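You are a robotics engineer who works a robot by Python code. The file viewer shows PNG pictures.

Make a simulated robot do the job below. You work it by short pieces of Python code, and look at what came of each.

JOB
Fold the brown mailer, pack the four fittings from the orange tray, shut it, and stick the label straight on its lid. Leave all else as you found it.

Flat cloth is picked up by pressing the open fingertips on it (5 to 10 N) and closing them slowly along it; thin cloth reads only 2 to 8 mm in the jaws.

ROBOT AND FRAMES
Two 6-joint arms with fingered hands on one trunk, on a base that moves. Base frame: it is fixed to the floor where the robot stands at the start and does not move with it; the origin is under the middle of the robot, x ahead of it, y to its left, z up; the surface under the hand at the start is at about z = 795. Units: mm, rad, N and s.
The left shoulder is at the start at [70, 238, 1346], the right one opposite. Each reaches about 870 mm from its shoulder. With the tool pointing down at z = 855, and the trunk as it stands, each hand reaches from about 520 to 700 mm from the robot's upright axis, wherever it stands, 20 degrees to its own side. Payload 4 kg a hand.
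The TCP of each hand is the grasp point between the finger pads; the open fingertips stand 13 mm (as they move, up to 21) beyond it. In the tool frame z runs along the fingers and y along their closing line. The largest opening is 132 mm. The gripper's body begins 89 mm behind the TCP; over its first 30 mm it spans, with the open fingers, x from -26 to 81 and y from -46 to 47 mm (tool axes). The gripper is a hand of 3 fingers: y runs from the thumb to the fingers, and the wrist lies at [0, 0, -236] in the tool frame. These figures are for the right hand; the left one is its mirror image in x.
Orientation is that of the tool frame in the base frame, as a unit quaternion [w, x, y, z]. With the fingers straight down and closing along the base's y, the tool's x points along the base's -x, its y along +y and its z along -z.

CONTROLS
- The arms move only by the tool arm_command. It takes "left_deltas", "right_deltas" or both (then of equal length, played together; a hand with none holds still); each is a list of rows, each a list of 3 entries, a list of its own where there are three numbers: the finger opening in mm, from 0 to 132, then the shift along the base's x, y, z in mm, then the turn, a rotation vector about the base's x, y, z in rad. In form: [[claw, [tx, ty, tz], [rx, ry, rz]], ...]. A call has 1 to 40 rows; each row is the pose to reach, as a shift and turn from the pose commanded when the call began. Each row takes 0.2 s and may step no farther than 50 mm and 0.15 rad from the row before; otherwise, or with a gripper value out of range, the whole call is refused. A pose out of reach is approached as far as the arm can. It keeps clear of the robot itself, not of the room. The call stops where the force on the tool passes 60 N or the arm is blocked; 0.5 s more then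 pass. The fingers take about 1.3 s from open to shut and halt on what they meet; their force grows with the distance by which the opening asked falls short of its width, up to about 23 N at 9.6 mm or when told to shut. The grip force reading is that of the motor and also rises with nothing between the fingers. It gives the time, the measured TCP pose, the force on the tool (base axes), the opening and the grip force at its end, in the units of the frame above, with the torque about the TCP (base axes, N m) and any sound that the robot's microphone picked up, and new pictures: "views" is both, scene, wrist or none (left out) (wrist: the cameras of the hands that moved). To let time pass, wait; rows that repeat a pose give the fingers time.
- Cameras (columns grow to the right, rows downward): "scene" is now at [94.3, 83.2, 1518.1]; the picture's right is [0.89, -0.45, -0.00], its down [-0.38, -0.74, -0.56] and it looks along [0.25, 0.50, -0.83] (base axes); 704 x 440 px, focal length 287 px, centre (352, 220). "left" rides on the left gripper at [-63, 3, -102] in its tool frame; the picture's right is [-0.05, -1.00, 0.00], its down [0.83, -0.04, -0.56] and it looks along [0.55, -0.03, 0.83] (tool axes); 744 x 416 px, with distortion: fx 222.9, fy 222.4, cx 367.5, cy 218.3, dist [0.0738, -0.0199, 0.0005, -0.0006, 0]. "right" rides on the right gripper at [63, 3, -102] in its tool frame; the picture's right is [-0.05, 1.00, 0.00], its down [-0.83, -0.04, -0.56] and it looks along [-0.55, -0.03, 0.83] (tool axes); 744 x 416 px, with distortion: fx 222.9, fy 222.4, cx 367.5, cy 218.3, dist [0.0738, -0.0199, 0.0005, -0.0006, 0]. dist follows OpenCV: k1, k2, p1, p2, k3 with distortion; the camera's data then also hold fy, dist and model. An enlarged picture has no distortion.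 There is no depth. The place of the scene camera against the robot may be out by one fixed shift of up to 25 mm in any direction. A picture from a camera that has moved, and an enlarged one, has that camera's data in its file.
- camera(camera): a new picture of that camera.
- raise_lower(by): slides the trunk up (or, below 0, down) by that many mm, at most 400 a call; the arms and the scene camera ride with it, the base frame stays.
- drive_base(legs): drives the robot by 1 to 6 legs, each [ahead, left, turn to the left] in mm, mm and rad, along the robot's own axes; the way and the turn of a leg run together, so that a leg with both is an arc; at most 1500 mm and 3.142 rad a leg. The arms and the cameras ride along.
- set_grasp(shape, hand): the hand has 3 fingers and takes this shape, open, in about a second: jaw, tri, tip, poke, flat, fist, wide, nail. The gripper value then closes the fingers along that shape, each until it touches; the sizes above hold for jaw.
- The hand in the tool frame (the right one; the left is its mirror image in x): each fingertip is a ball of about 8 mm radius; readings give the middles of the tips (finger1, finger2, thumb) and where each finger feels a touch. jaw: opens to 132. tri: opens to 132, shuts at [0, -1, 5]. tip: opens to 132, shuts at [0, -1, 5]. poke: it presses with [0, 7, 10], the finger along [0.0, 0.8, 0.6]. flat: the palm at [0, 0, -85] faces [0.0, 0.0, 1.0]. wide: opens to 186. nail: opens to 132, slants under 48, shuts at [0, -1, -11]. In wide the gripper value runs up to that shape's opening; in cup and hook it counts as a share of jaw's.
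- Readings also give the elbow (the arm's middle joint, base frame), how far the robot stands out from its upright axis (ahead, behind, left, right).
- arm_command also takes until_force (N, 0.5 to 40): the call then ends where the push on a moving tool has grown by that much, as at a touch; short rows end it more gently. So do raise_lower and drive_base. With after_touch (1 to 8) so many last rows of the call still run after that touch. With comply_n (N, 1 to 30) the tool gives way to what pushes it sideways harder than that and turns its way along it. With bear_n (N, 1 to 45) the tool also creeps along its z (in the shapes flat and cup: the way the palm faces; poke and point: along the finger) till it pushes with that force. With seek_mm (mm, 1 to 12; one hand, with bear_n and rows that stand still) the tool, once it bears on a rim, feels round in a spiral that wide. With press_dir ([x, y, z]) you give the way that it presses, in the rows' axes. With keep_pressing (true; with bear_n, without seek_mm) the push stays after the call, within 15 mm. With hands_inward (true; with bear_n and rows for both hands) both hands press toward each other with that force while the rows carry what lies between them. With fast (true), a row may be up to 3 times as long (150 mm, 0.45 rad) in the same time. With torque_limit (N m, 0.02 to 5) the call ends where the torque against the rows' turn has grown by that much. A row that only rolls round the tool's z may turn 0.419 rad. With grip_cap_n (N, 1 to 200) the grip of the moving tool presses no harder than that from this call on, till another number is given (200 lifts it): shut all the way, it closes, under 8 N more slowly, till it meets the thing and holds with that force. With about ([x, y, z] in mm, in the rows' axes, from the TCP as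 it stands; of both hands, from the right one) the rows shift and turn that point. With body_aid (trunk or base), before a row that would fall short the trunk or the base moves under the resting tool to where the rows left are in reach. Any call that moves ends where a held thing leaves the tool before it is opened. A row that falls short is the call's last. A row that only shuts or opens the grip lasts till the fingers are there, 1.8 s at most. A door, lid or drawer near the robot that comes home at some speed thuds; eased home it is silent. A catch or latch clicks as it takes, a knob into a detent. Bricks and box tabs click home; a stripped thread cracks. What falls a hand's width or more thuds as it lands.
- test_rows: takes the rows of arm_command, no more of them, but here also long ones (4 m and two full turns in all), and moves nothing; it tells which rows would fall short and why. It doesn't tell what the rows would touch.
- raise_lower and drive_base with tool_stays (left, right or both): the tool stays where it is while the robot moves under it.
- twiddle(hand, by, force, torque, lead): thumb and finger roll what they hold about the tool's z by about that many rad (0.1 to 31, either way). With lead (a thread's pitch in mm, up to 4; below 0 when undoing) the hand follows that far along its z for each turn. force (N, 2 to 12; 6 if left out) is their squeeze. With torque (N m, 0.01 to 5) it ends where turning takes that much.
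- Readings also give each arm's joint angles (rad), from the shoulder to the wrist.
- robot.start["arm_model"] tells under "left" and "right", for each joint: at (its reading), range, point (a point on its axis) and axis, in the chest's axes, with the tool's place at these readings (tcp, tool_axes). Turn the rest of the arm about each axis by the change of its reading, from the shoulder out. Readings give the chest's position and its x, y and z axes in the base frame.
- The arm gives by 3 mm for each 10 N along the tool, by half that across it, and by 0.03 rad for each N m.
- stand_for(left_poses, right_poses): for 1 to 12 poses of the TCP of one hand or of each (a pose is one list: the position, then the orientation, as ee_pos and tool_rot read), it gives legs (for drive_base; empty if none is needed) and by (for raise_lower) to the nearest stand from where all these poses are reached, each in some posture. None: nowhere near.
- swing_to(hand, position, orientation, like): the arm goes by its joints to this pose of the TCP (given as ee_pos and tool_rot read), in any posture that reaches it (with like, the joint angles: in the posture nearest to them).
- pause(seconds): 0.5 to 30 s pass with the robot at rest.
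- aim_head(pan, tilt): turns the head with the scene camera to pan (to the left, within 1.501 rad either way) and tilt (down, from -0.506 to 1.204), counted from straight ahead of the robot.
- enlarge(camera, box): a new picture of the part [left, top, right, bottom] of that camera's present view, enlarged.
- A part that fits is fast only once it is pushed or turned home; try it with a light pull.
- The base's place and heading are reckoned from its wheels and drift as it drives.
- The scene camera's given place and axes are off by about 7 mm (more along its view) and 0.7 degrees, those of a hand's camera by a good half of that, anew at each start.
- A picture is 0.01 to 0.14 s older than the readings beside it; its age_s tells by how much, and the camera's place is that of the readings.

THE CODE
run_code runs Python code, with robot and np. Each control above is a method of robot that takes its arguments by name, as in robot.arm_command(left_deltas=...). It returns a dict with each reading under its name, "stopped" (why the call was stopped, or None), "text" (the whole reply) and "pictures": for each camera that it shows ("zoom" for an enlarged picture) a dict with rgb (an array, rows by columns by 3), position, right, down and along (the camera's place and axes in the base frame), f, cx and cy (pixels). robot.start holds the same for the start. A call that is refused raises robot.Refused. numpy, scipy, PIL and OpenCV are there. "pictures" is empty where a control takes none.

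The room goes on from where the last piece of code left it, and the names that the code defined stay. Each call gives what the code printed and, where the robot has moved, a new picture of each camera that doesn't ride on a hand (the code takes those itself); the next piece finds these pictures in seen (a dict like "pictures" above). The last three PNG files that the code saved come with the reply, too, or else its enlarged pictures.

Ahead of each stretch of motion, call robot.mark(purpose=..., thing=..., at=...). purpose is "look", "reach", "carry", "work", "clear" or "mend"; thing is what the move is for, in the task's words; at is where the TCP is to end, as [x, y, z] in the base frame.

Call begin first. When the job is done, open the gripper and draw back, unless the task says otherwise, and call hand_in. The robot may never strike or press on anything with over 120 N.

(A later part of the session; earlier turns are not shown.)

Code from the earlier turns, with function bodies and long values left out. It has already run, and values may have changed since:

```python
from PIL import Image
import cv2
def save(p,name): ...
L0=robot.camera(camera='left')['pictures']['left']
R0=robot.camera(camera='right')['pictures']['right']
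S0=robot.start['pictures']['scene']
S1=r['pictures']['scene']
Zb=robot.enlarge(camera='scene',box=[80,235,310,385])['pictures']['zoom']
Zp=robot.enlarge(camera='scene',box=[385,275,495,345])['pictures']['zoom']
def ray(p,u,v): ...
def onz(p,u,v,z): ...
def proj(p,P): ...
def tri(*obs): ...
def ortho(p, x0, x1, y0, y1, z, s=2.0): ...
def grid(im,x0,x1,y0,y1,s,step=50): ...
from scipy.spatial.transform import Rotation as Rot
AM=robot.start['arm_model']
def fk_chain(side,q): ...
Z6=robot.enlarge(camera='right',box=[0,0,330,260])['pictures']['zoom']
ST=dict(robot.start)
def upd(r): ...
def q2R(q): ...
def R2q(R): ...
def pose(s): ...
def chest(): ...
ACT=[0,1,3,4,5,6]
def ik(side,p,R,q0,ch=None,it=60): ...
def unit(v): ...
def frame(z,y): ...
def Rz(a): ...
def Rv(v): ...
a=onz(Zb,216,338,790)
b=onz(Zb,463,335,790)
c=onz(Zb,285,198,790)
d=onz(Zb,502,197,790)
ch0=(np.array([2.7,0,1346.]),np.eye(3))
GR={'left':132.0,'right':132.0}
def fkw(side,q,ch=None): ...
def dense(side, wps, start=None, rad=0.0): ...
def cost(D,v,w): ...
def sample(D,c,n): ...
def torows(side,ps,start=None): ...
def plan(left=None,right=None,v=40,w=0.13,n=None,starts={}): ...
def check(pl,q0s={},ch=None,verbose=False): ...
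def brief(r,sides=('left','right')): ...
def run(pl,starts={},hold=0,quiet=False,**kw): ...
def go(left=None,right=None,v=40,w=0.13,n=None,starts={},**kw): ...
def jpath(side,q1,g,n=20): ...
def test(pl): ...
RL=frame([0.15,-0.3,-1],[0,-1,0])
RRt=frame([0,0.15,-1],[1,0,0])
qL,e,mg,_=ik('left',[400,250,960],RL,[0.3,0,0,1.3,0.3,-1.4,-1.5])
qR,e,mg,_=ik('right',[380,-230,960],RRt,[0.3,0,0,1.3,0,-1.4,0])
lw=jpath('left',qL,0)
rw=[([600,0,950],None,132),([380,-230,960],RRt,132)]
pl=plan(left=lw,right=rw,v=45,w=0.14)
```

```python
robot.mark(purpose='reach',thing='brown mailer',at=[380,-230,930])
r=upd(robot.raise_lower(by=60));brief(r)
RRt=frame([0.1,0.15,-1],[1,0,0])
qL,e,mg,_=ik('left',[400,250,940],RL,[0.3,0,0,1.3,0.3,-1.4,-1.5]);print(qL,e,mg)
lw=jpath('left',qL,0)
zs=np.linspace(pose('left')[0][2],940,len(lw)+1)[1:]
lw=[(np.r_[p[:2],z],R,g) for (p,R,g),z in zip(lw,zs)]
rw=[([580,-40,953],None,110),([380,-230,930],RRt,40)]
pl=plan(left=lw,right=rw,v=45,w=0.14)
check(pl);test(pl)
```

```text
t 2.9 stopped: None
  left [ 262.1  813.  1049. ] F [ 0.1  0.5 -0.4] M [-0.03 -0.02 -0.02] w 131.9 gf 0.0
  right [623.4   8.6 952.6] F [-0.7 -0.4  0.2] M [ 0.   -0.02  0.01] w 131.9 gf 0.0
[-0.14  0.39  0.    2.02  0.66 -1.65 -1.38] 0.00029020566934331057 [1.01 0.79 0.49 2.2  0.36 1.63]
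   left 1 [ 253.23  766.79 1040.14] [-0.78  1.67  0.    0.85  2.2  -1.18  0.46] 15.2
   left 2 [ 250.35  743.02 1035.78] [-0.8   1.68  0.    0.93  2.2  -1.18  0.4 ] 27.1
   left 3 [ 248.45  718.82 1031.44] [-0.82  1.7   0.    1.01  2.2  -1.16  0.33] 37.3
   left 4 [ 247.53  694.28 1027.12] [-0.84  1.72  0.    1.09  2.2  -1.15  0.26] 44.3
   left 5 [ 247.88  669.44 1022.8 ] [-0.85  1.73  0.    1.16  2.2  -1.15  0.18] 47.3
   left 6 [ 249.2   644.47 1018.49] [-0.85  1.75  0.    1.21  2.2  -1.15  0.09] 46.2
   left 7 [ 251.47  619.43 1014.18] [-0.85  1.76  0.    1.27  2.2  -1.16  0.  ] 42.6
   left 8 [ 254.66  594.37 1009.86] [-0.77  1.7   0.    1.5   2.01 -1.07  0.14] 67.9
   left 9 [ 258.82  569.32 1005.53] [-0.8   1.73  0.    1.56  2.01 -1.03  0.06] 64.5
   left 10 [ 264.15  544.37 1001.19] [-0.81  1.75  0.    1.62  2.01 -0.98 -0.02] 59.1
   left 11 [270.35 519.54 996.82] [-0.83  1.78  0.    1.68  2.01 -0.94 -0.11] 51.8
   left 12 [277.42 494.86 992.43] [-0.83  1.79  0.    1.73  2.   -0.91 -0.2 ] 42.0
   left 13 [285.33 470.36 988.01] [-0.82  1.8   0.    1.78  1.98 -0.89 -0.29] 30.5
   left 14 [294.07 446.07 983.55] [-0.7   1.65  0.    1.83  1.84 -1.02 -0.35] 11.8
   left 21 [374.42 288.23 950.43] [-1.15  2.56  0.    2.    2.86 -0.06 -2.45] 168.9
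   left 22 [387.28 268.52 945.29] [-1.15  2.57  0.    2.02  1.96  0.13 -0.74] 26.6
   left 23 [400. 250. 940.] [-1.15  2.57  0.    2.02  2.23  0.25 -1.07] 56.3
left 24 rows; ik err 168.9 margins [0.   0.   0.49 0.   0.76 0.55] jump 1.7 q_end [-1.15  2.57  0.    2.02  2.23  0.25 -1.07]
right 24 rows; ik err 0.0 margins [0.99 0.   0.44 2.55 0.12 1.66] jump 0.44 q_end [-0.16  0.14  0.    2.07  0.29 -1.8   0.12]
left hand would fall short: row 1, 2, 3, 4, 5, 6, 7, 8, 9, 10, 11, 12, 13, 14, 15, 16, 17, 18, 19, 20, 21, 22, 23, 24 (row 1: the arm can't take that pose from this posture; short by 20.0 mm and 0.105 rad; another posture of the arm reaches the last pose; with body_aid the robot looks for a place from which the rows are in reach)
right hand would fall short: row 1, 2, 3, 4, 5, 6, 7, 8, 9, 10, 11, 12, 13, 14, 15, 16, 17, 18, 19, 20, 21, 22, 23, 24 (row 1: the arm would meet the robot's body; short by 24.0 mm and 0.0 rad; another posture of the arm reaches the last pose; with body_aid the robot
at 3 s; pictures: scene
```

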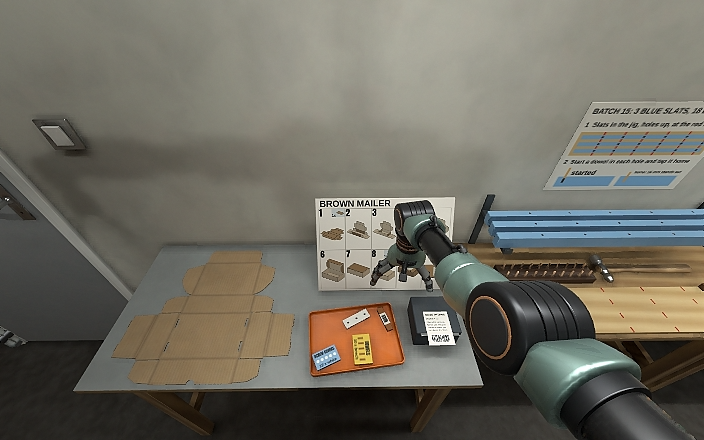

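```python
lw=jpath('left',qL,0)
for wp in ([620,-50,953],[610,-90,953]):
    rw=[(wp,None,110),([380,-230,930],RRt,40)]
    pl=plan(left=lw,right=rw,v=45,w=0.14)
    check(pl);test(pl)
print(min(p[2] for p,_,_ in pl['left']))
```

```text
left 24 rows; ik err 0.0 margins [0.83 0.79 0.49 1.2  0.36 1.63] jump 0.22 q_end [-0.14  0.39  0.    2.02  0.66 -1.65 -1.38]
right 24 rows; ik err 0.0 margins [0.99 0.03 0.41 2.57 0.13 1.71] jump 0.25 q_end [-0.16  0.14  0.    2.07  0.29 -1.8   0.12]
right hand would fall short: row 1, 2, 3, 4, 5, 6, 7, 8, 9, 10, 11, 12, 13, 14, 15, 16, 17, 18, 19, 20, 21, 22, 23, 24 (row 1: joint 2, 3 at its end (1 is at the shoulder); short by 13.0 mm and 0.0 rad; another posture of the arm reaches the last pose; with body_aid the robot looks for a place from which the rows are in reach)
left fingertips at the last pose, as now bent (base frame): [[384.0, 174.0, 958.0], [408.0, 174.0, 961.0], [402.0, 317.0, 918.0]]
right fingertips at the last pose, as now bent (base frame): [[450.0, -221.0, 935.0], [450.0, -244.0, 932.0], [302.0, -231.0, 920.0]]
left 24 rows; ik err 0.0 margins [0.83 0.79 0.49 1.2  0.36 1.63] jump 0.22 q_end [-0.14  0.39  0.    2.02  0.66 -1.65 -1.38]
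right 24 rows; ik err 0.0 margins [0.99 0.03 0.44 2.57 0.12 1.61] jump 0.3 q_end [-0.16  0.14  0.    2.07  0.29 -1.8   0.12]
right hand would fall short: row 1, 2, 3, 4, 5, 6, 7, 8, 9, 10, 11, 12, 13, 14, 15, 16, 17, 18, 19, 20, 21, 22, 23, 24 (row 1: joint 2, 3 at its end (1 is at the shoulder); short by 18.0 mm and 0.0 rad; another posture of the arm reaches the last pose; with body_aid the robot looks for a place from which the rows are in reach)
left fingertips at the last pose, as now bent (base frame): [[384.0, 174.0, 958.0], [408.0, 174.0, 961.0], [402.0, 317.0, 918.0]]
right fingertips at the last pose, as now bent (base frame): [[450.0, -221.0, 935.0], [450.0, -244.0, 932.0], [302.0, -231.0, 920.0]]
854.8742289510706
at 3 s; pictures: scene
```

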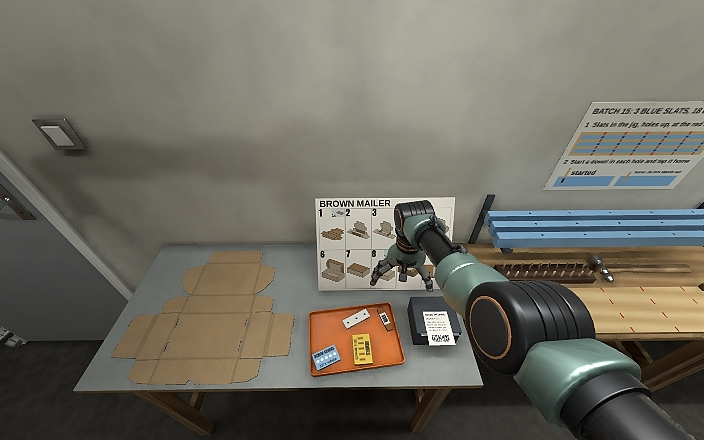

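```python
qR,e,mg,_=ik('right',[380,-230,930],RRt,[-0.16,0.14,0,2.07,.29,-1.8,.12])
def jpath(side,q1,g,n=20,bump=None):
    q0=np.array(ST[side+'_joint angles']);p0,R0_=pose(side);pf,Rf=fkw(side,q0);off=p0-pf;g0=GR[side];out=[]
    for f in np.linspace(0,1,n+1)[1:]:
        q=q0+(q1-q0)*f+(0 if bump is None else np.array(bump)*np.sin(np.pi*f))
        p,R=fkw(side,q);out.append((p+off*(1-f),R,g0+(g-g0)*f))
    return out
lw=jpath('left',qL,0,bump=[0,0.12,0,0,0,0,0])
rw=jpath('right',qR,40,bump=[0.12,0.05,0,0,0,0,0])
pl=plan(left=lw,right=rw,v=45,w=0.14)
check(pl);test(pl)
print(np.c_[np.array([p for p,_,_ in pl['left']]),np.array([p for p,_,_ in pl['right']])])
print(ST['chest position'],ST['right_joint angles'],fkw('right',np.array(ST['right_joint angles']))[0],pose('right')[0])
```

```text
left 24 rows; ik err 0.0 margins [0.84 0.79 0.49 1.22 0.36 1.63] jump 0.24 q_end [-0.14  0.39  0.    2.02  0.66 -1.65 -1.38]
   right 0 [630.66  -1.67 952.45] [ 1.02 -0.37  0.    0.34 -0.18 -1.38 -1.13] 4.6
   right 1 [637.45 -12.52 952.33] [ 1.14 -0.35  0.    0.12 -0.12 -1.26 -1.07] 2.2
right 24 rows; ik err 4.6 margins [0.99 0.03 0.08 2.57 0.21 1.87] jump 0.22 q_end [-0.16  0.14  0.    2.07  0.29 -1.8   0.12]
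every row is in reach
left fingertips at the last pose, as now bent (base frame): [[384.0, 174.0, 958.0], [408.0, 174.0, 961.0], [402.0, 317.0, 918.0]]
right fingertips at the last pose, as now bent (base frame): [[450.0, -221.0, 935.0], [450.0, -244.0, 932.0], [302.0, -231.0, 920.0]]
[[ 260.6   794.62 1031.16  630.66   -1.67  952.45]
 [ 259.62  776.28 1014.69  637.45  -12.52  952.33]
 [ 259.13  757.82  999.32  643.69  -24.04  952.27]
 [ 259.12  739.16  984.89  648.77  -36.63  952.19]
 [ 259.64  720.25  971.36  653.06  -49.74  952.05]
 [ 260.8   700.93  958.78  656.46  -63.39  951.83]
 [ 262.5   681.22  946.89  658.16  -77.74  951.4 ]
 [ 264.76  661.06  935.66  658.42  -92.44  950.73]
 [ 267.6   640.37  925.1   657.13 -107.41  949.79]
 [ 271.16  618.99  915.35  654.01 -122.56  948.51]
 [ 275.52  596.79  906.49  648.61 -137.74  946.78]
 [ 280.59  573.85  898.5   640.35 -152.72  944.49]
 [ 286.4   550.11  891.46  629.21 -167.3   941.69]
 [ 292.97  525.55  885.52  614.7  -181.23  938.38]
 [ 300.4   500.09  880.93  596.31 -194.22  934.61]
 [ 308.78  473.66  878.12  574.69 -205.36  930.77]
 [ 317.96  446.5   877.05  551.63 -213.93  927.42]
 [ 327.92  418.69  877.95  527.76 -220.26  924.8 ]
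 [ 338.62  390.37  881.08  503.41 -224.78  923.06]
 [ 350.01  361.72  886.71  478.78 -227.84  922.31]
 [ 362.    332.99  895.14  454.04 -229.71  922.6 ]
 [ 374.46  304.51  906.65  429.27 -230.6   923.97]
 [ 387.21  276.68  921.53  404.57 -230.65  926.44]
 [ 400.    250.    939.99  380.   -230.    930.  ]]
[3.3, 3.3, 1403.2] [1.094, -0.393, 0.0, 0.197, -0.182, -1.328, -1.173] [620.09   5.73 953.01] [623.4   8.6 952.6]
at 3 s; pictures: scene
```

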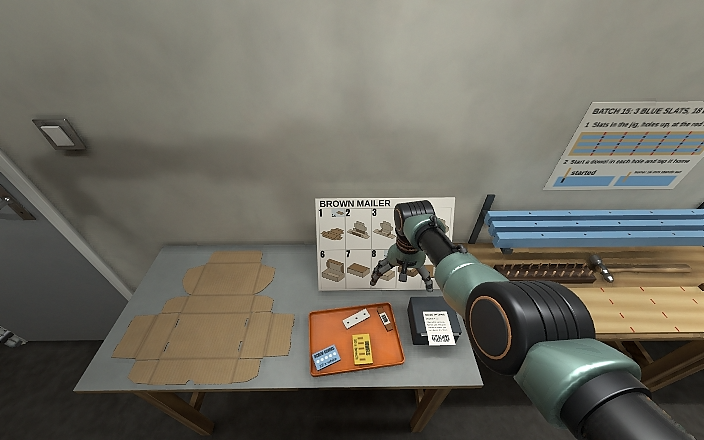

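```python
robot.mark(purpose='reach',thing='brown mailer',at=[380,-230,930])
r=upd(robot.set_grasp(shape='nail',hand='right'))
lw=jpath('left',qL,0,bump=[0,0.14,0,0,0,0,0])
rw=jpath('right',qR,40,bump=[0.10,0.05,0,0,0,0,0])
pl=plan(left=lw,right=rw,v=45,w=0.14)
r=run(pl)
print(r['text'])
```

```text
t 9.8 stopped: None
  left [398.4 246.3 941.7] F [ 0.1 -0.1  0.6] M [ 0.   -0.04 -0.02] w 0.1 gf 23.0
  right [ 375.9 -231.9  933.7] F [ 0.  -0.1 -0.6] M [-0.02 -0.01  0.05] w 39.9 gf 0.0
time_s: 9.8
left_ee_pos: [398.4, 246.3, 941.7]
left_tool_rot: [0.145, 0.987, -0.009, 0.071]
left_contact_force: [0.1, -0.1, 0.6]
left_moment: [0.0, -0.04, -0.02]
left_grip_width: 0.1
left_grasp_force: 23.0
left_shape: jaw
left_fingertips: [[-11.9, 2.3, 4.4], [11.9, 1.9, 4.4], [0.1, -1.8, 2.2]]
left_joint angles: [-0.148, 0.375, 0.0, 2.026, 0.649, -1.651, -1.372]
left_elbow: [54.6, 356.6, 1104.6]
right_ee_pos: [375.9, -231.9, 933.7]
right_tool_rot: [-0.018, 0.706, 0.703, 0.086]
right_contact_force: [0.0, -0.1, -0.6]
right_moment: [-0.02, -0.01, 0.05]
right_grip_width: 39.9
right_grasp_force: 0.0
right_shape: nail
right_fingertips: [[12.3, 28.0, -10.3], [-12.4, 27.7, -11.2], [-0.1, -28.7, -12.8]]
right_joint angles: [-0.173, 0.155, 0.0, 2.089, 0.302, -1.796, 0.122]
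right_elbow: [44.3, -286.4, 1089.9]
left joints allow a turn about the tool's z of: [1.571, -4.363]
right joints allow a turn about the tool's z of: [2.793, -3.142]
trunk travel left (down, up): [-851.0, 89.0]
robot x, y, heading: [0.1, 1.8, -0.0]
stands out: [446.0, 235.0, 421.0, 341.0]
chest position: [2.3, 0.4, 1406.6]
chest axes: [[1.0, 0.0, -0.0013], [0.0, 1.0, -0.0003], [0.0013, 0.0003, 1.0]]
head pan, tilt: [0.201, 0.749]
at 10 s; pictures: scene
```

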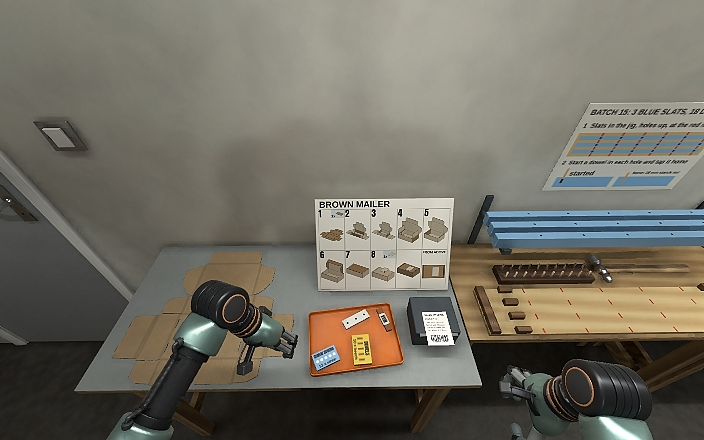

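```python
S2=seen['scene']
a=robot.enlarge(camera='scene',box=[366,205,456,250])['pictures']['zoom']
b=robot.enlarge(camera='scene',box=[366,245,456,292])['pictures']['zoom']
Image.fromarray(np.vstack([a['rgb'],b['rgb']])).save('poster.png')
Rn=robot.camera(camera='right')['pictures']['right'];save(Rn,'r.png')
Zn=robot.enlarge(camera='right',box=[270,160,470,272])['pictures']['zoom'];save(Zn,'rz.png')
Ztray0=robot.enlarge(camera='scene',box=[300,285,470,385])['pictures']['zoom']
```

```text
at 10 s; pictures: poster.png, r.png, rz.png
```

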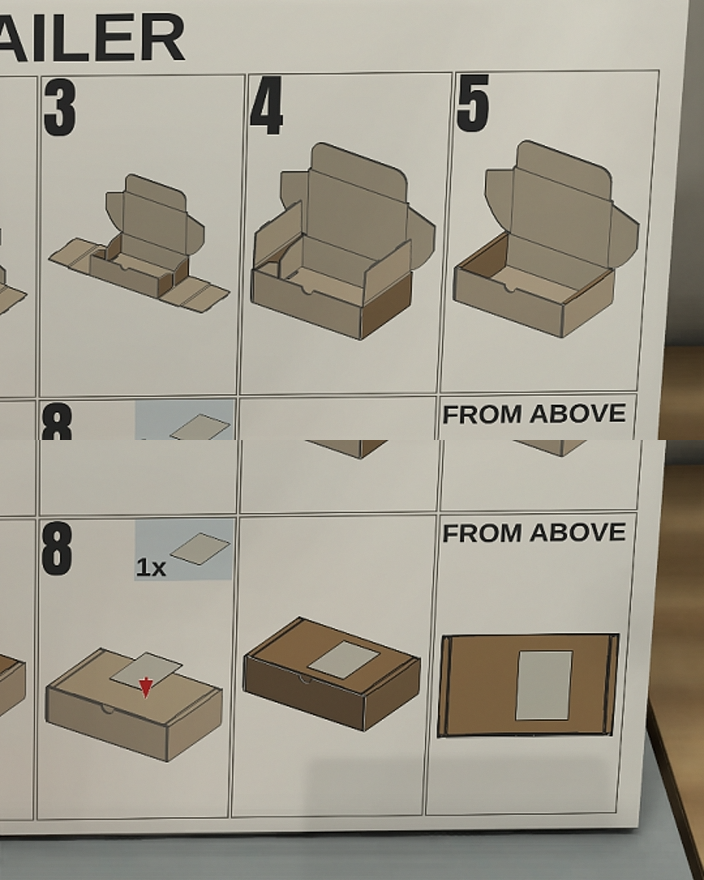

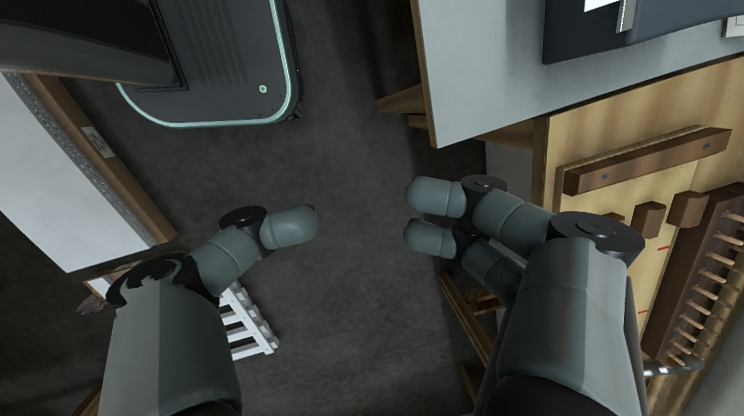

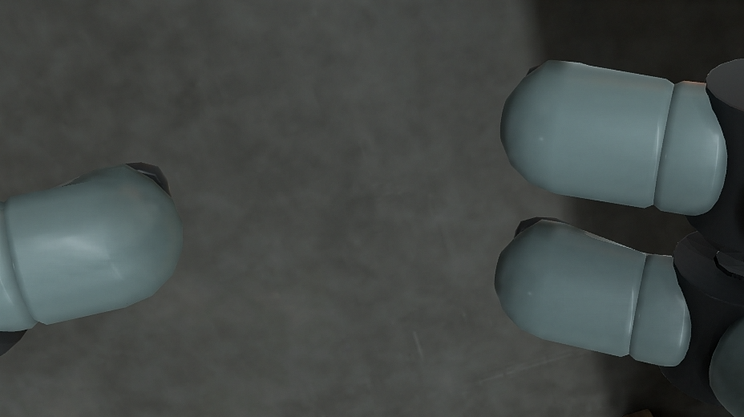

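```python
robot.mark(purpose='reach',thing='brown mailer',at=[425,266,934])
r=upd(robot.drive_base(legs=[[50,410,0.21]]));brief(r);print(r['robot x, y, heading'],r['chest position'])
r=upd(robot.aim_head(pan=0,tilt=1.1))
S3=r['pictures']['scene'];print({k:v for k,v in S3.items() if k!='rgb'})
L3=robot.camera(camera='left')['pictures']['left'];save(L3,'l.png')
R3=robot.camera(camera='right')['pictures']['right'];save(R3,'r.png')
```

```text
t 12.2 stopped: None
  left [347.7 738.8 940.9] F [-1.1  1.1  0. ] M [-0.05  0.01  0.02] w 0.1 gf 23.1
  right [424.6 264.3 933.5] F [-1.1  0.3 -1.2] M [-0.01 -0.06 -0.01] w 39.9 gf 0.1
[7.7, 411.6, 0.21] [10.0, 418.6, 1405.9]
{'position': array([ 136.2,  441.3, 1569.1]), 'right': array([ 0.21, -0.98,  0.  ]), 'down': array([-0.87, -0.18, -0.45]), 'along': array([ 0.44,  0.09, -0.89]), 'f': 287.1, 'cx': 352.0, 'cy': 220.0, 'age_s': 0.108}
at 13 s; pictures: scene, l.png, r.png
```

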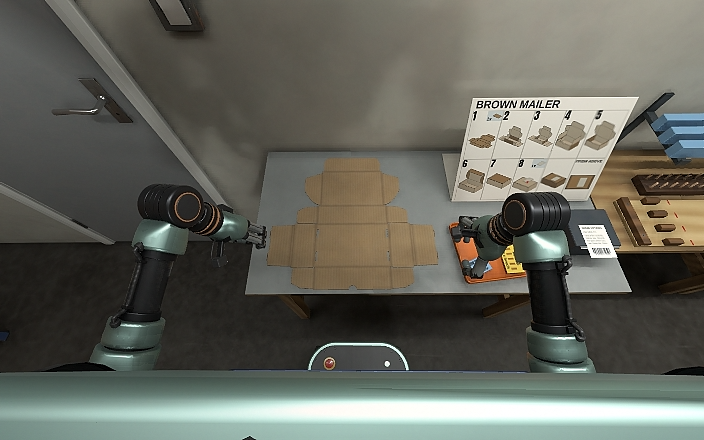

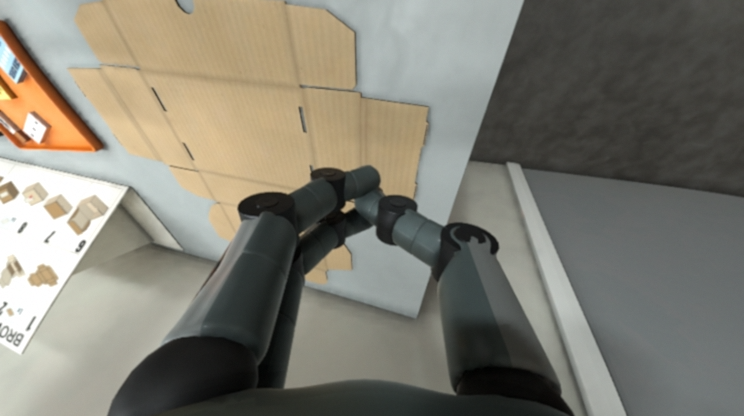

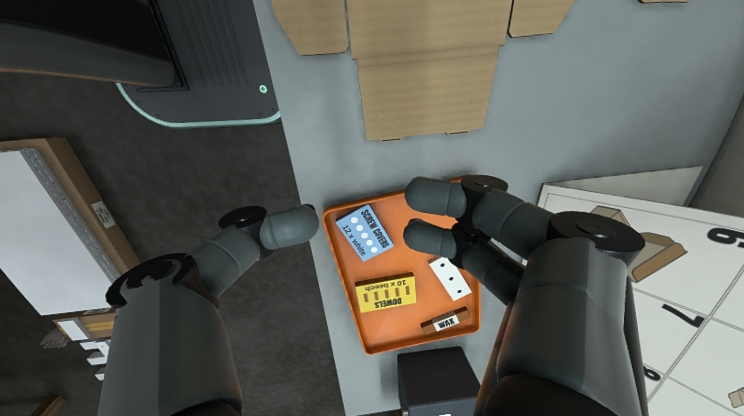

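```python
WO=np.array([7.7,411.6,0]);WR=Rz(0.21)
def toW(p): return WR.T@(np.array(p,float)-WO)
def toB(p): return WR@np.array(p,float)+WO
def pose(s): return toW(ST[s+'_ee_pos']),WR.T@q2R(ST[s+'_tool_rot'])
def chest(): return toW(ST['chest position']),WR.T@np.array(ST['chest axes'],float).T
def force(s,r=None): return WR.T@np.array((r or ST)[s+'_contact_force'])
_torows=torows
def torows(side,ps,start=None):
    return [[g,[float(x) for x in WR@np.array(t)],[float(x) for x in WR@np.array(rv)]] for g,t,rv in _torows(side,ps,start)]
def mark(purpose,thing,at): robot.mark(purpose=purpose,thing=thing,at=[float(x) for x in toB(at)])
def Wp(p):
    q=dict(p);q['position']=toW(p['position'])
    for k in('right','down','along'):q[k]=WR.T@np.array(p[k])
    return q
def brief(r,sides=('left','right')):
    print('t',r['time_s'],'stopped:',r['stopped'])
    for s in sides:
        if s+'_ee_pos' in r: print(' ',s,toW(r[s+'_ee_pos']).round(1),'F',force(s,r).round(1),'M',(WR.T@np.array(r[s+'_moment'])).round(2),'w',r[s+'_grip_width'],'gf',r[s+'_grasp_force'])
    for ln in r['text'].split('\n'):
        if any(k in ln.lower() for k in('sound','click','touch','short','heard','thud','mean','micro','feel')): print('  >',ln)
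def tips(s):
    p,R=pose(s);return p+np.array(ST[s+'_fingertips'])@R.T
def cam(c): return Wp(robot.camera(camera=c)['pictures'][c])
def zoom(c,box): return Wp(robot.enlarge(camera=c,box=[int(x) for x in box])['pictures']['zoom'])
Za=zoom('scene',[262,205,356,295]);Zc=zoom('scene',[350,205,444,295]);Zd=zoom('scene',[295,150,412,225])
S3w,L3w,R3w=Wp(S3),Wp(L3),Wp(R3)
print(Za['rgb'].shape,Za['position'],pose('left')[0],pose('right')[0],chest())
```

```text
(440, 704, 3) [ 131.87    2.26 1569.1 ] [399.3  248.62 939.9 ] [ 375.72 -232.33  933.5 ] (array([   2.42,    3.68, 1406.8 ]), array([[ 1.,  0.,  0.],
       [-0.,  1.,  0.],
       [-0., -0.,  1.]]))
at 13 s; pictures: 044_zoom.png, 045_zoom.png, 046_zoom.png
```

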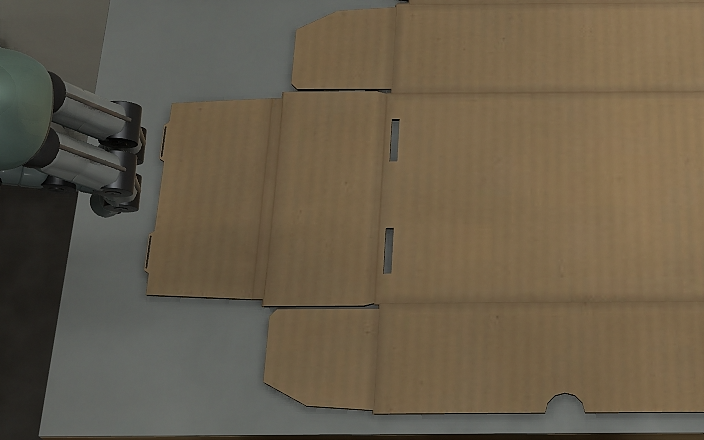

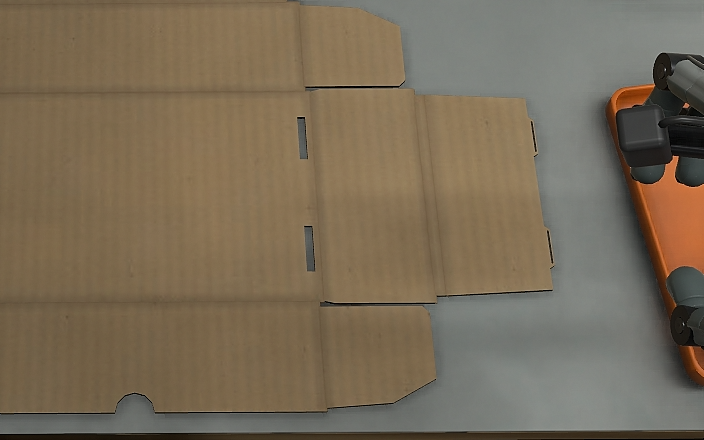

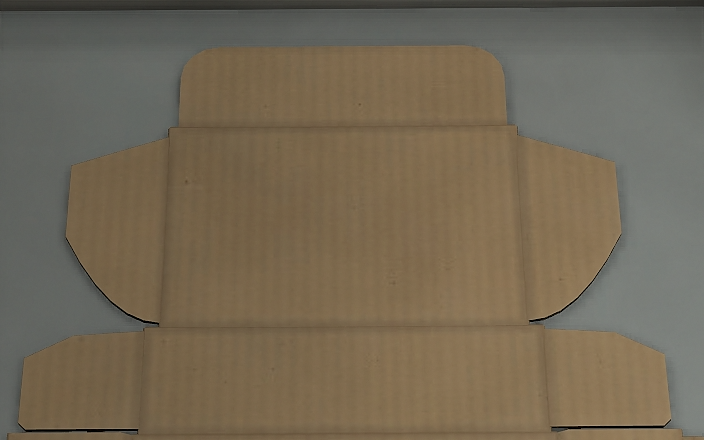

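```python
ZL1=zoom('left',[260,0,460,190]);ZL2=zoom('left',[50,0,260,200]);ZR1=zoom('right',[260,0,600,190])
```

```text
at 13 s; pictures: 047_zoom.png, 048_zoom.png, 049_zoom.png
```

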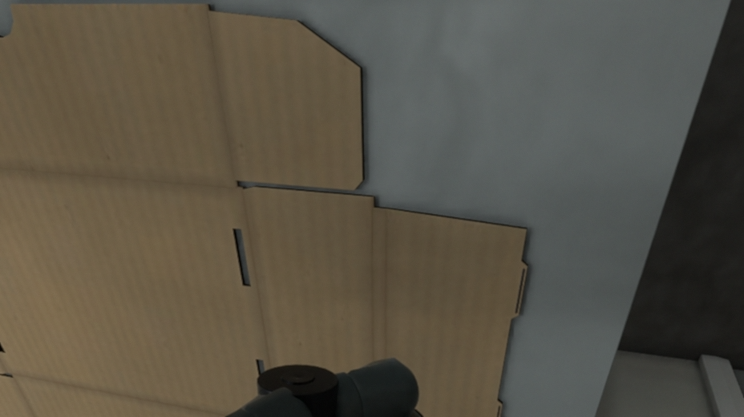

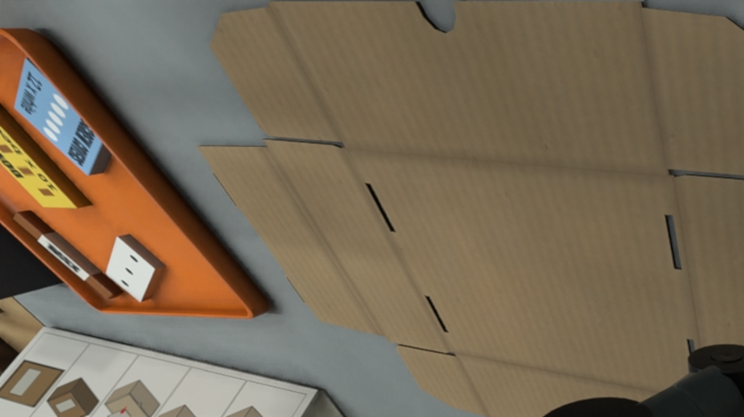

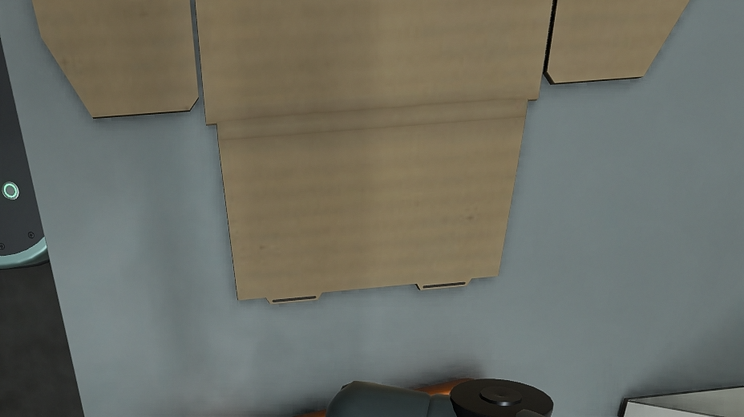

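```python
from scipy.optimize import least_squares
CAL={'scene':np.zeros(6),'left':np.zeros(6),'right':np.zeros(6)}
def corr(p,c):
    # c: shift (cam axes, mm) and turn (cam axes, rad)
    A=np.c_[p['right'],p['down'],p['along']]
    U,_,Vt=np.linalg.svd(A);A=U@Vt
    A2=A@Rv(c[3:]);q=dict(p);q['position']=np.array(p['position'])+A@c[:3]
    q['right'],q['down'],q['along']=A2.T;return q
OB={'Li_f':[('scene',Za,147,295),('left',ZL1,526,229)],
'Lo_f':[('scene',Za,263,305),('left',ZL1,373,197)],
'Lea':[('scene',Za,264,382),('left',ZL1,360,68)],
'Leb':[('scene',Za,307,405),('left',ZL1,298,21)],
'FL':[('scene',Za,373,413),('left',ZL1,208,5),('left',ZL2,641,2)],
'sLf':[('scene',Za,388.5,251),('left',ZL1,241,257),('left',ZL2,673,242)],
'Ri_f':[('scene',Zc,552,290),('right',ZR1,238,299),('left',ZL2,198,146)],
'Ri_b':[('scene',Zc,526,99),('right',ZR1,498,275)],
'Ro_f':[('scene',Zc,437,302),('right',ZR1,206,124),('left',ZL2,263,139)],
'Ro_b':[('scene',Zc,414,89),('right',ZR1,538,99)],
'Rea':[('scene',Zc,436,379),('right',ZR1,93,117),('left',ZL2,210,44)],
'Rbe':[('scene',Zc,401,26),('right',ZR1,641,77)],
'sRf':[('scene',Zc,309.5,248.5),('left',ZL2,380,207)],
'sRb':[('scene',Zc,302,138),('left',ZL2,436,314)],
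'tab':[('scene',S3w,268,152),('left',L3w,417,319)]}
names=list(OB)
X0=np.array([onz(OB[n][0][1],*OB[n][0][2:],790)[:2] for n in names])
def res(x,zfix=None):
    C={'scene':x[:6],'left':x[6:12],'right':x[12:18]};z=x[18];P=x[19:].reshape(-1,2);r=[]
    for n,xy in zip(names,P):
        for c,p,u,v in OB[n]:
            o,d=ray(corr(p,C[c]),u,v);e=np.r_[xy,z]-o;r+=list((e-d*(e@d))/(0.6 if n!='tab' else 3))
    r+=list(x[:3]/14)+list(x[3:6]/.008)
    for k in(6,12): r+=list(x[k:k+3]/2.5)+list(x[k+3:k+6]/.005)
    if zfix: r.append((z-zfix)/.3)
    return np.array(r)
sol=least_squares(res,np.r_[np.zeros(18),790,X0.ravel()],x_scale=np.r_[[1,1,1,.002,.002,.002]*3,1,np.ones(X0.size)])
x=sol.x;print(sol.cost,x[18]);np.set_printoptions(precision=3,suppress=True)
print(x[:18].reshape(3,6));np.set_printoptions(precision=2,suppress=True)
for n,xy in zip(names,x[19:].reshape(-1,2)):print(n,xy)
CAL={'scene':x[:6],'left':x[6:12],'right':x[12:18]};ZT=x[18]
im=ortho(corr(Za,CAL['scene']),290,800,-270,270,ZT,1.8)
for Z in(Zc,Zd):
    i2=ortho(corr(Z,CAL['scene']),290,800,-270,270,ZT,1.8);m=i2.min(2)>3;im[m]=i2[m]
Image.fromarray(grid(im,290,800,-270,270,1.8)).save('o.png')
```

```text
9.794207467287613 800.0080867797506
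[[-21.614  -1.47    8.149  -0.002  -0.007  -0.005]
 [ -0.949   2.073  -2.085   0.003  -0.     -0.007]
 [ -0.558  -0.605   2.847  -0.001  -0.004   0.004]]
Li_f [382.52 262.  ]
Lo_f [376.7  195.96]
Lea [333.44 190.9 ]
Leb [320.84 166.53]
FL [316.85 130.14]
sLf [409.18 127.03]
Ri_f [ 388.18 -209.55]
Ri_b [ 508.1  -208.83]
Ro_f [ 380.37 -143.74]
Ro_b [ 514.54 -142.36]
Rea [ 336.78 -139.23]
Rbe [ 557.4  -137.51]
sRf [411.7  -73.98]
sRb [481.16 -73.22]
tab [780.3  315.73]
at 13 s; pictures: o.png
```

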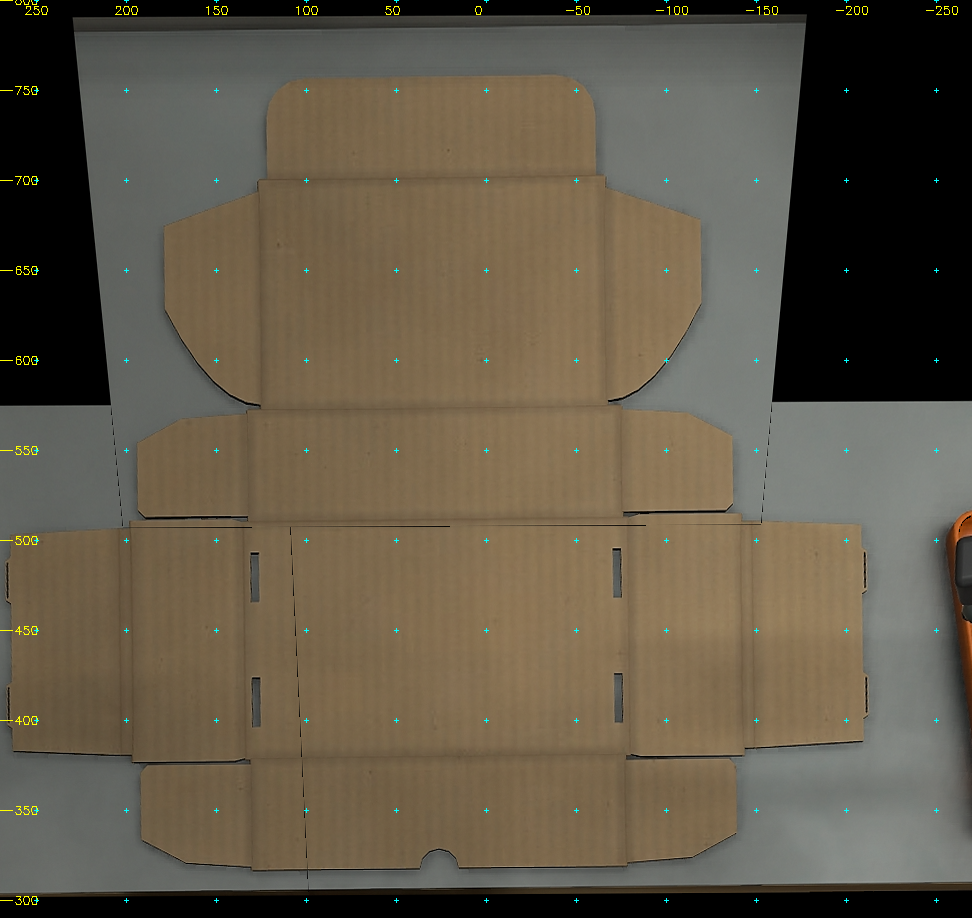

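```python
def toolcam(p,side,st):
    # picture (base frame) -> tool frame
    P=np.array(st[side+'_ee_pos']);R=q2R(st[side+'_tool_rot']);q=dict(p)
    q['position']=R.T@(np.array(p['position'])-P)
    for k in('right','down','along'):q[k]=R.T@np.array(p[k])
    return q
def onx(p,u,v,x):
    o,d=ray(p,u,v);return o+d*(x-o[0])/d[0]
tR=toolcam(R3,'right',ST);tL=toolcam(L3,'left',ST);tR0=toolcam(R0,'right',robot.start)
print(tR['position'],tL['position'])
for nm,t,sg,pts in [('nail40',tR,1,[(484,182,21),(597,229,23),(243,214,9),(150,277,11),(422,195,12),(303,222,0)]),('jaw0',tL,-1,[(327,174,21),(267,201,23),(398,202,9),(470,236,11),(365,180,12)]),('jaw132',tR0,1,[(541,175,21),(578,223,23),(191,218,9),(167,268,11),(513,172,12),(218,212,0)])]:
    print(nm,[onx(t,u,v,sg*x).round(1) for u,v,x in pts])
print(ST['right_fingertips'],ST['left_fingertips'])
z=zoom('scene',[440,205,520,285]);z=zoom('scene',[195,200,280,275])
```

```text
[  64.18    4.44 -100.86] [ -63.67    3.84 -102.86]
nail40 [array([ 21. ,  52.2, -11.6]), array([ 23. ,  65.5, -49. ]), array([  9. , -57.7,  -9.3]), array([ 11. , -67.4, -49. ]), array([12. , 28.5, -3.7]), array([  0. , -32.2,  -4.9])]
jaw0 [array([-21. ,  21.2,  -1.8]), array([-23. ,  37.1, -33.5]), array([ -9. , -14.3,  -4.4]), array([-11. , -39.1, -32.8]), array([-12. ,   2.7,  13.9])]
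jaw132 [array([21. , 79.6, -4.5]), array([ 23. ,  65.4, -43.5]), array([  9. , -81.8,  -9.1]), array([ 11. , -65.9, -43.9]), array([12. , 83.6, 20.7]), array([  0. , -84.1,  10.7])]
[[12.3, 28.0, -10.3], [-12.4, 27.7, -11.2], [-0.1, -28.7, -12.8]] [[-11.9, 2.3, 4.4], [11.9, 1.9, 4.4], [0.1, -1.8, 2.2]]
at 13 s; pictures: 050_zoom.png, 051_zoom.png
```

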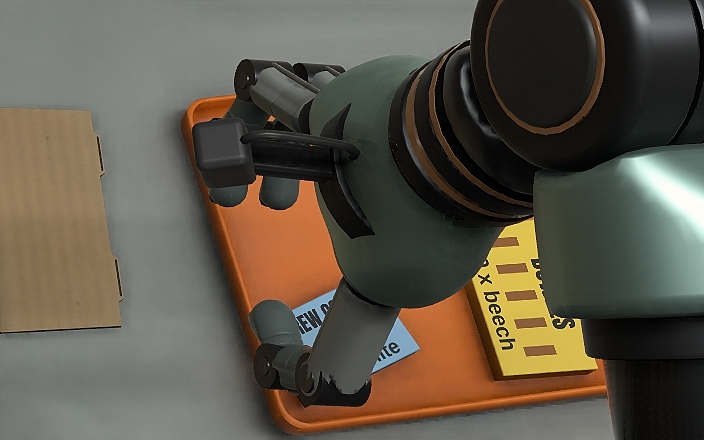

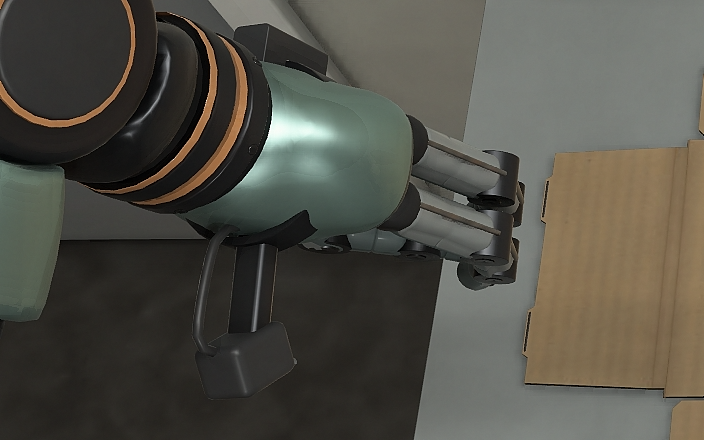

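```python
# fingertip constraints for the right camera
Rn_state={'right_ee_pos':[375.9,-231.9,933.7],'right_tool_rot':[-0.018,0.706,0.703,0.086]}
tZn=toolcam(Zn,'right',Rn_state)
FT=[((567,127),[12.3,28.0,-10.3]),((555,279),[-12.4,27.7,-11.2]),((123,232),[-0.1,-28.7,-12.8])]
def res2(x,zfix=None):
    r=list(res(x,zfix));c=corr(tZn,x[12:18])
    for (u,v),P in FT:
        o,d=ray(c,u,v);e=np.array(P)-o;r+=list((e-d*(e@d))/0.7)
    return np.array(r)
XS=np.r_[[1,1,1,.002,.002,.002]*3,1,np.ones(X0.size)]
sol=least_squares(res2,x,x_scale=XS);x=sol.x;print(sol.cost,x[18]);print(x[:18].reshape(3,6)*[1,1,1,1e3,1e3,1e3])
for n,xy in zip(names,x[19:].reshape(-1,2)):print(n,xy)
print(res2(x)[-9:])
CAL={'scene':x[:6],'left':x[6:12],'right':x[12:18]};ZT=x[18]
```

```text
13.053483027731799 799.8558628179795
[[-21.04  -3.52   4.5   -1.1   -5.82  -7.28]
 [ -1.21   3.53  -1.84   1.13  -0.    -8.39]
 [  2.4    1.9    2.46  -2.73  -3.89   2.91]]
Li_f [384.32 261.91]
Lo_f [378.61 195.54]
Lea [335.13 190.39]
Leb [322.51 165.88]
FL [318.57 129.3 ]
sLf [411.39 126.29]
Ri_f [ 390.95 -212.44]
Ri_b [ 511.74 -211.56]
Ro_f [ 382.97 -146.17]
Ro_b [ 518.07 -144.62]
Rea [ 339.09 -141.67]
Rbe [ 561.21 -139.68]
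sRf [414.35 -75.92]
sRb [484.25 -75.09]
tab [784.47 316.64]
[ 1.11  0.45  0.49 -0.73 -0.33 -0.5  -0.59  0.34 -0.27]
at 13 s; pictures: none, as the robot has not moved
```

```python
BOX={'c':np.array([448.5,25.5,798.0]),'yaw':0.012}
def B(a,b,z=0): return BOX['c']+Rz(BOX['yaw'])@np.array([a,b,z],float)
def Binv(p): return (np.array(p)-BOX['c'])@Rz(BOX['yaw'])
def BR(z,y): return Rz(BOX['yaw'])@frame(z,y)
def C(p,name): return corr(p,CAL[name])
def ccam(c): return C(cam(c),c)
def czoom(c,box): return C(zoom(c,box),c)
D2R=np.pi/180
def panels(an):
    # returns name -> polygon (box frame). angles in degrees, valley fold positive
    g=lambda k:an.get(k,0)*D2R
    out={};I=(np.eye(3),np.zeros(3))
    def hinge(T,p,d,ang):
        # p: point on hinge, d: outward in-plane direction
        ax=np.cross(d,[0,0,1.]);Rr=Rv(np.array(ax)*ang);p=np.r_[p,0.]
        return (T[0]@Rr,T[0]@(p-Rr@p)+T[1])
    def put(n,T,pts): out[n]=np.c_[np.array(pts,float),np.zeros(len(pts))]@T[0].T+T[1]
    put('base',I,[(-66.5,-107),(66.5,-107),(66.5,107),(-66.5,107)])
    F=hinge(I,(-66.5,0),(-1,0,0),g('F'));put('F',F,[(-66.5,-105),(-128.5,-105),(-128.5,105),(-66.5,105)])
    K=hinge(I,(66.5,0),(1,0,0),g('K'));put('K',K,[(66.5,-105),(127.5,-105),(127.5,105),(66.5,105)])
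    Ld=hinge(K,(127.5,0),(1,0,0),g('lid'));put('lid',Ld,[(127.5,-96),(256,-96),(256,96),(127.5,96)])
    T=hinge(Ld,(256,0),(1,0,0),g('T'));put('T',T,[(256,-91),(298,-91),(309,-82),(313,-70),(313,70),(309,82),(298,91),(256,91)])
    for s,n in((1,'L'),(-1,'R')):
        E=hinge(F,(0,s*105),(0,s,0),g('eF'+n));put('eF'+n,E,[(-69,s*105),(-69,s*166),(-112,s*166),(-124,s*141),(-127,s*105)])
        E=hinge(K,(0,s*105),(0,s,0),g('eK'+n));put('eK'+n,E,[(69,s*105),(69,s*166),(112,s*166),(124,s*141),(127,s*105)])
        E=hinge(Ld,(0,s*96),(0,s,0),g('d'+n));put('d'+n,E,[(130,s*96),(134,s*111),(146,s*125),(184,s*150),(231,s*150),(249,s*96)])
        O=hinge(I,(0,s*107),(0,s,0),g('o'+n));put('o'+n,O,[(-67,s*107),(-67,s*171),(67,s*171),(67,s*107)])
        S=hinge(O,(0,s*171),(0,s,0),g('s'+n));put('s'+n,S,[(-63,s*171),(-63,s*177.5),(63,s*177.5),(63,s*171)])
        N=hinge(S,(0,s*177.5),(0,s,0),g('i'+n));put('i'+n,N,[(-63,s*177.5),(-60,s*237),(60,s*237),(63,s*177.5)])
    return out
def overlay(p,an,pts=None,col=(0,255,0)):
    im=p['rgb'].copy()
    for n,P in panels(an).items():
        Q=np.array([B(*q) for q in P]);Q=np.concatenate([np.linspace(Q[i],Q[(i+1)%len(Q)],8) for i in range(len(Q))])
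        if ((Q-p['position'])@p['along']).min()<15: continue
        uv=proj(p,Q)
        if np.abs(uv).max()<5000: cv2.polylines(im,[(uv*8).astype(np.int32)],True,col,1,cv2.LINE_AA,3)
    if pts is not None:
        for u,v in proj(p,pts): cv2.drawMarker(im,(int(u),int(v)),(255,0,0),cv2.MARKER_CROSS,8,1)
    return im
def show(name,*ims):
    W=max(i.shape[1] for i in ims)
    Image.fromarray(np.vstack([np.pad(i,((0,2),(0,W-i.shape[1]),(0,0))) for i in ims])).save(name)
RLh=BR([0,-0.3,-1],[0,-1,0])
RRs=BR([0.17,0.33,-1],[1,0,0])
TH=np.array([0,-28.7,-12.8])   # thumb ball in the tool frame, nail shape at 40
pL=B(5,55,45)
ballR=B(-128.5-14,-80,40)
pR=ballR-RRs@TH
pl=plan(left=[(pL+[-5,25,40],RLh,0),(pL,RLh,0)],right=[(pR+[0,-25,35],RRs,40),(pR,RRs,40)])
check(pl);test(pl)
q=ik('right',pR-[0,0,35],RRs,ST['right_joint angles']);print(q[:3],pR)
show('o.png',overlay(C(Za,'scene'),{}),overlay(C(Zd,'scene'),{}))
```

```text
left 6 rows; ik err 0.0 margins [1.07 0.17 0.57 2.37 0.27 1.47] jump 0.17 q_end [ 0.12 -0.23  0.    1.43  0.06 -1.55 -1.53]
   right 5 [337.31 -53.31 830.34] [-0.37 -0.4   0.    1.82 -0.05 -1.32 -0.15] 7.4
right 6 rows; ik err 7.4 margins [0.77 0.   0.44 2.66 0.26 2.85] jump 0.13 q_end [-0.37 -0.4   0.    1.82 -0.05 -1.32 -0.15]
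left hand would fall short: row 5, 6 (row 5: the arm would meet the robot's body; short by 23.0 mm and 0.017 rad; no clear posture reaches the last pose from here; it does with the base -100.0 mm ahead and 0.0 to the left; it does with the tool turned by [-0.14, -0.209, 0.052] rad about the base axes; with body_aid the robot looks for a place from which the rows are in reach)
right hand would fall short: row 3, 4, 5, 6 (row 3: the arm would meet the robot's body; short by 9.0 mm and 0.017 rad; no clear posture reaches the last pose from here; it does with the base 0.0 mm ahead and 100.0 to the
(array([-0.34, -0.36,  0.  ,  1.69, -0.  , -1.22, -0.13]), np.float64(0.011426757741661459), array([0.82, 0.04, 0.82, 2.86, 0.79, 2.87])) [337.31 -53.31 830.34]
at 13 s; pictures: scene, o.png
```

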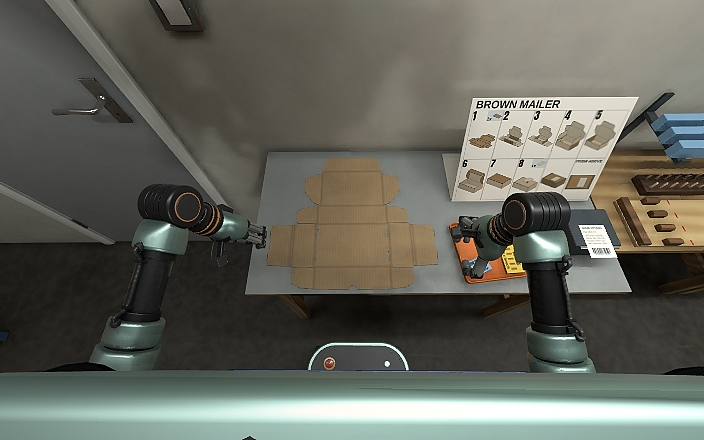

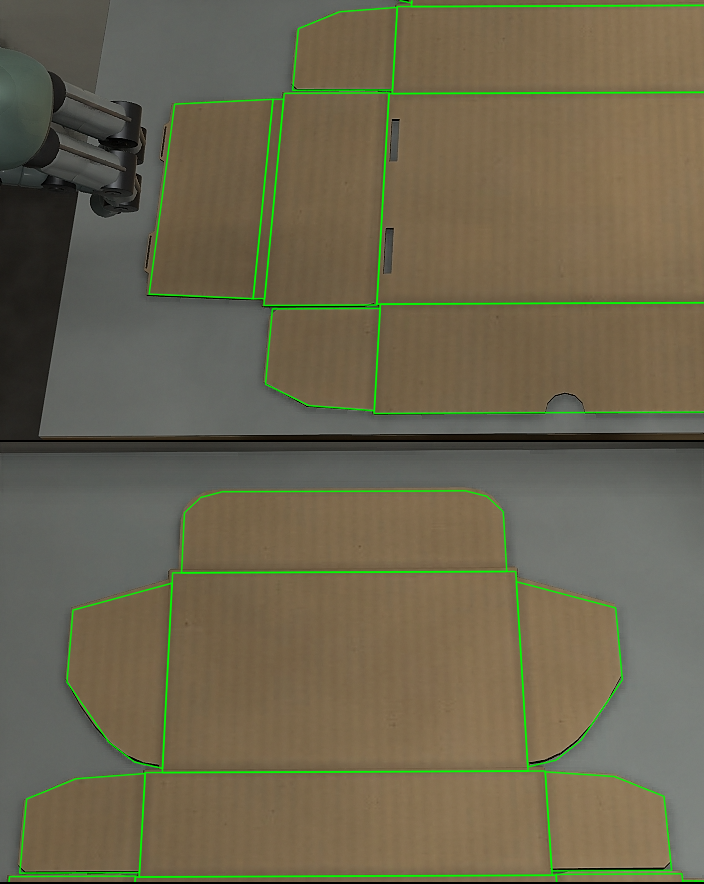

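```python
import re
def firstshort(side,poses):
    r=robot.test_rows(**{side+'_deltas':torows(side,poses)});t=r['text']
    m=re.search(r'would fall short: row (\d+)',t)
    if not m: return None,''
    w=re.search(r'\(row \d+: ([^;]*);',t)
    return int(m.group(1))-1,(w.group(1) if w else '')
for side in('right','left'):
  q0=np.array(ST[side+'_joint angles'])
  for j0,j3 in [(-0.4,1.8),(-0.2,1.7),(0,1.6),(0.2,1.4),(0.4,1.1),(0.6,0.9),(0.8,0.6)]:
    j1s=np.arange(0.1,-0.41,-0.02)
    qa=np.array([j0,0.1,0,j3,0.3,-1.4,q0[6]])
    pre=[(*fkw(side,q0+(qa-q0)*f),GR[side]) for f in np.linspace(0,1,9)[1:]]
    ps=pre+[(*fkw(side,np.array([j0,j1,0,j3,0.3,-1.4,q0[6]])),GR[side]) for j1 in j1s]
    i,w=firstshort(side,ps)
    print(side,j0,None if i is None else round(j1s[i-8],2) if i>=8 else('pre',i),w)
```

```text
right -0.4 -0.2 the arm would meet the robot's body
right -0.2 -0.2 the arm would meet the robot's body
right 0 -0.2 the arm would meet the robot's body
right 0.2 -0.2 the arm would meet the robot's body
right 0.4 -0.22 the arm would meet the robot's body
right 0.6 -0.28 the arm would meet the robot's body
right 0.8 -0.34 the arm would meet the robot's body
left -0.4 -0.18 the arm would meet the robot's body
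left -0.2 -0.18 the arm would meet the robot's body
left 0 -0.18 the arm would meet the robot's body
left 0.2 -0.18 the arm would meet the robot's body
left 0.4 -0.2 the arm would meet the robot's body
left 0.6 -0.26 the arm would meet the robot's body
left 0.8 -0.32 the arm would meet the robot's body
at 13 s; pictures: scene
```

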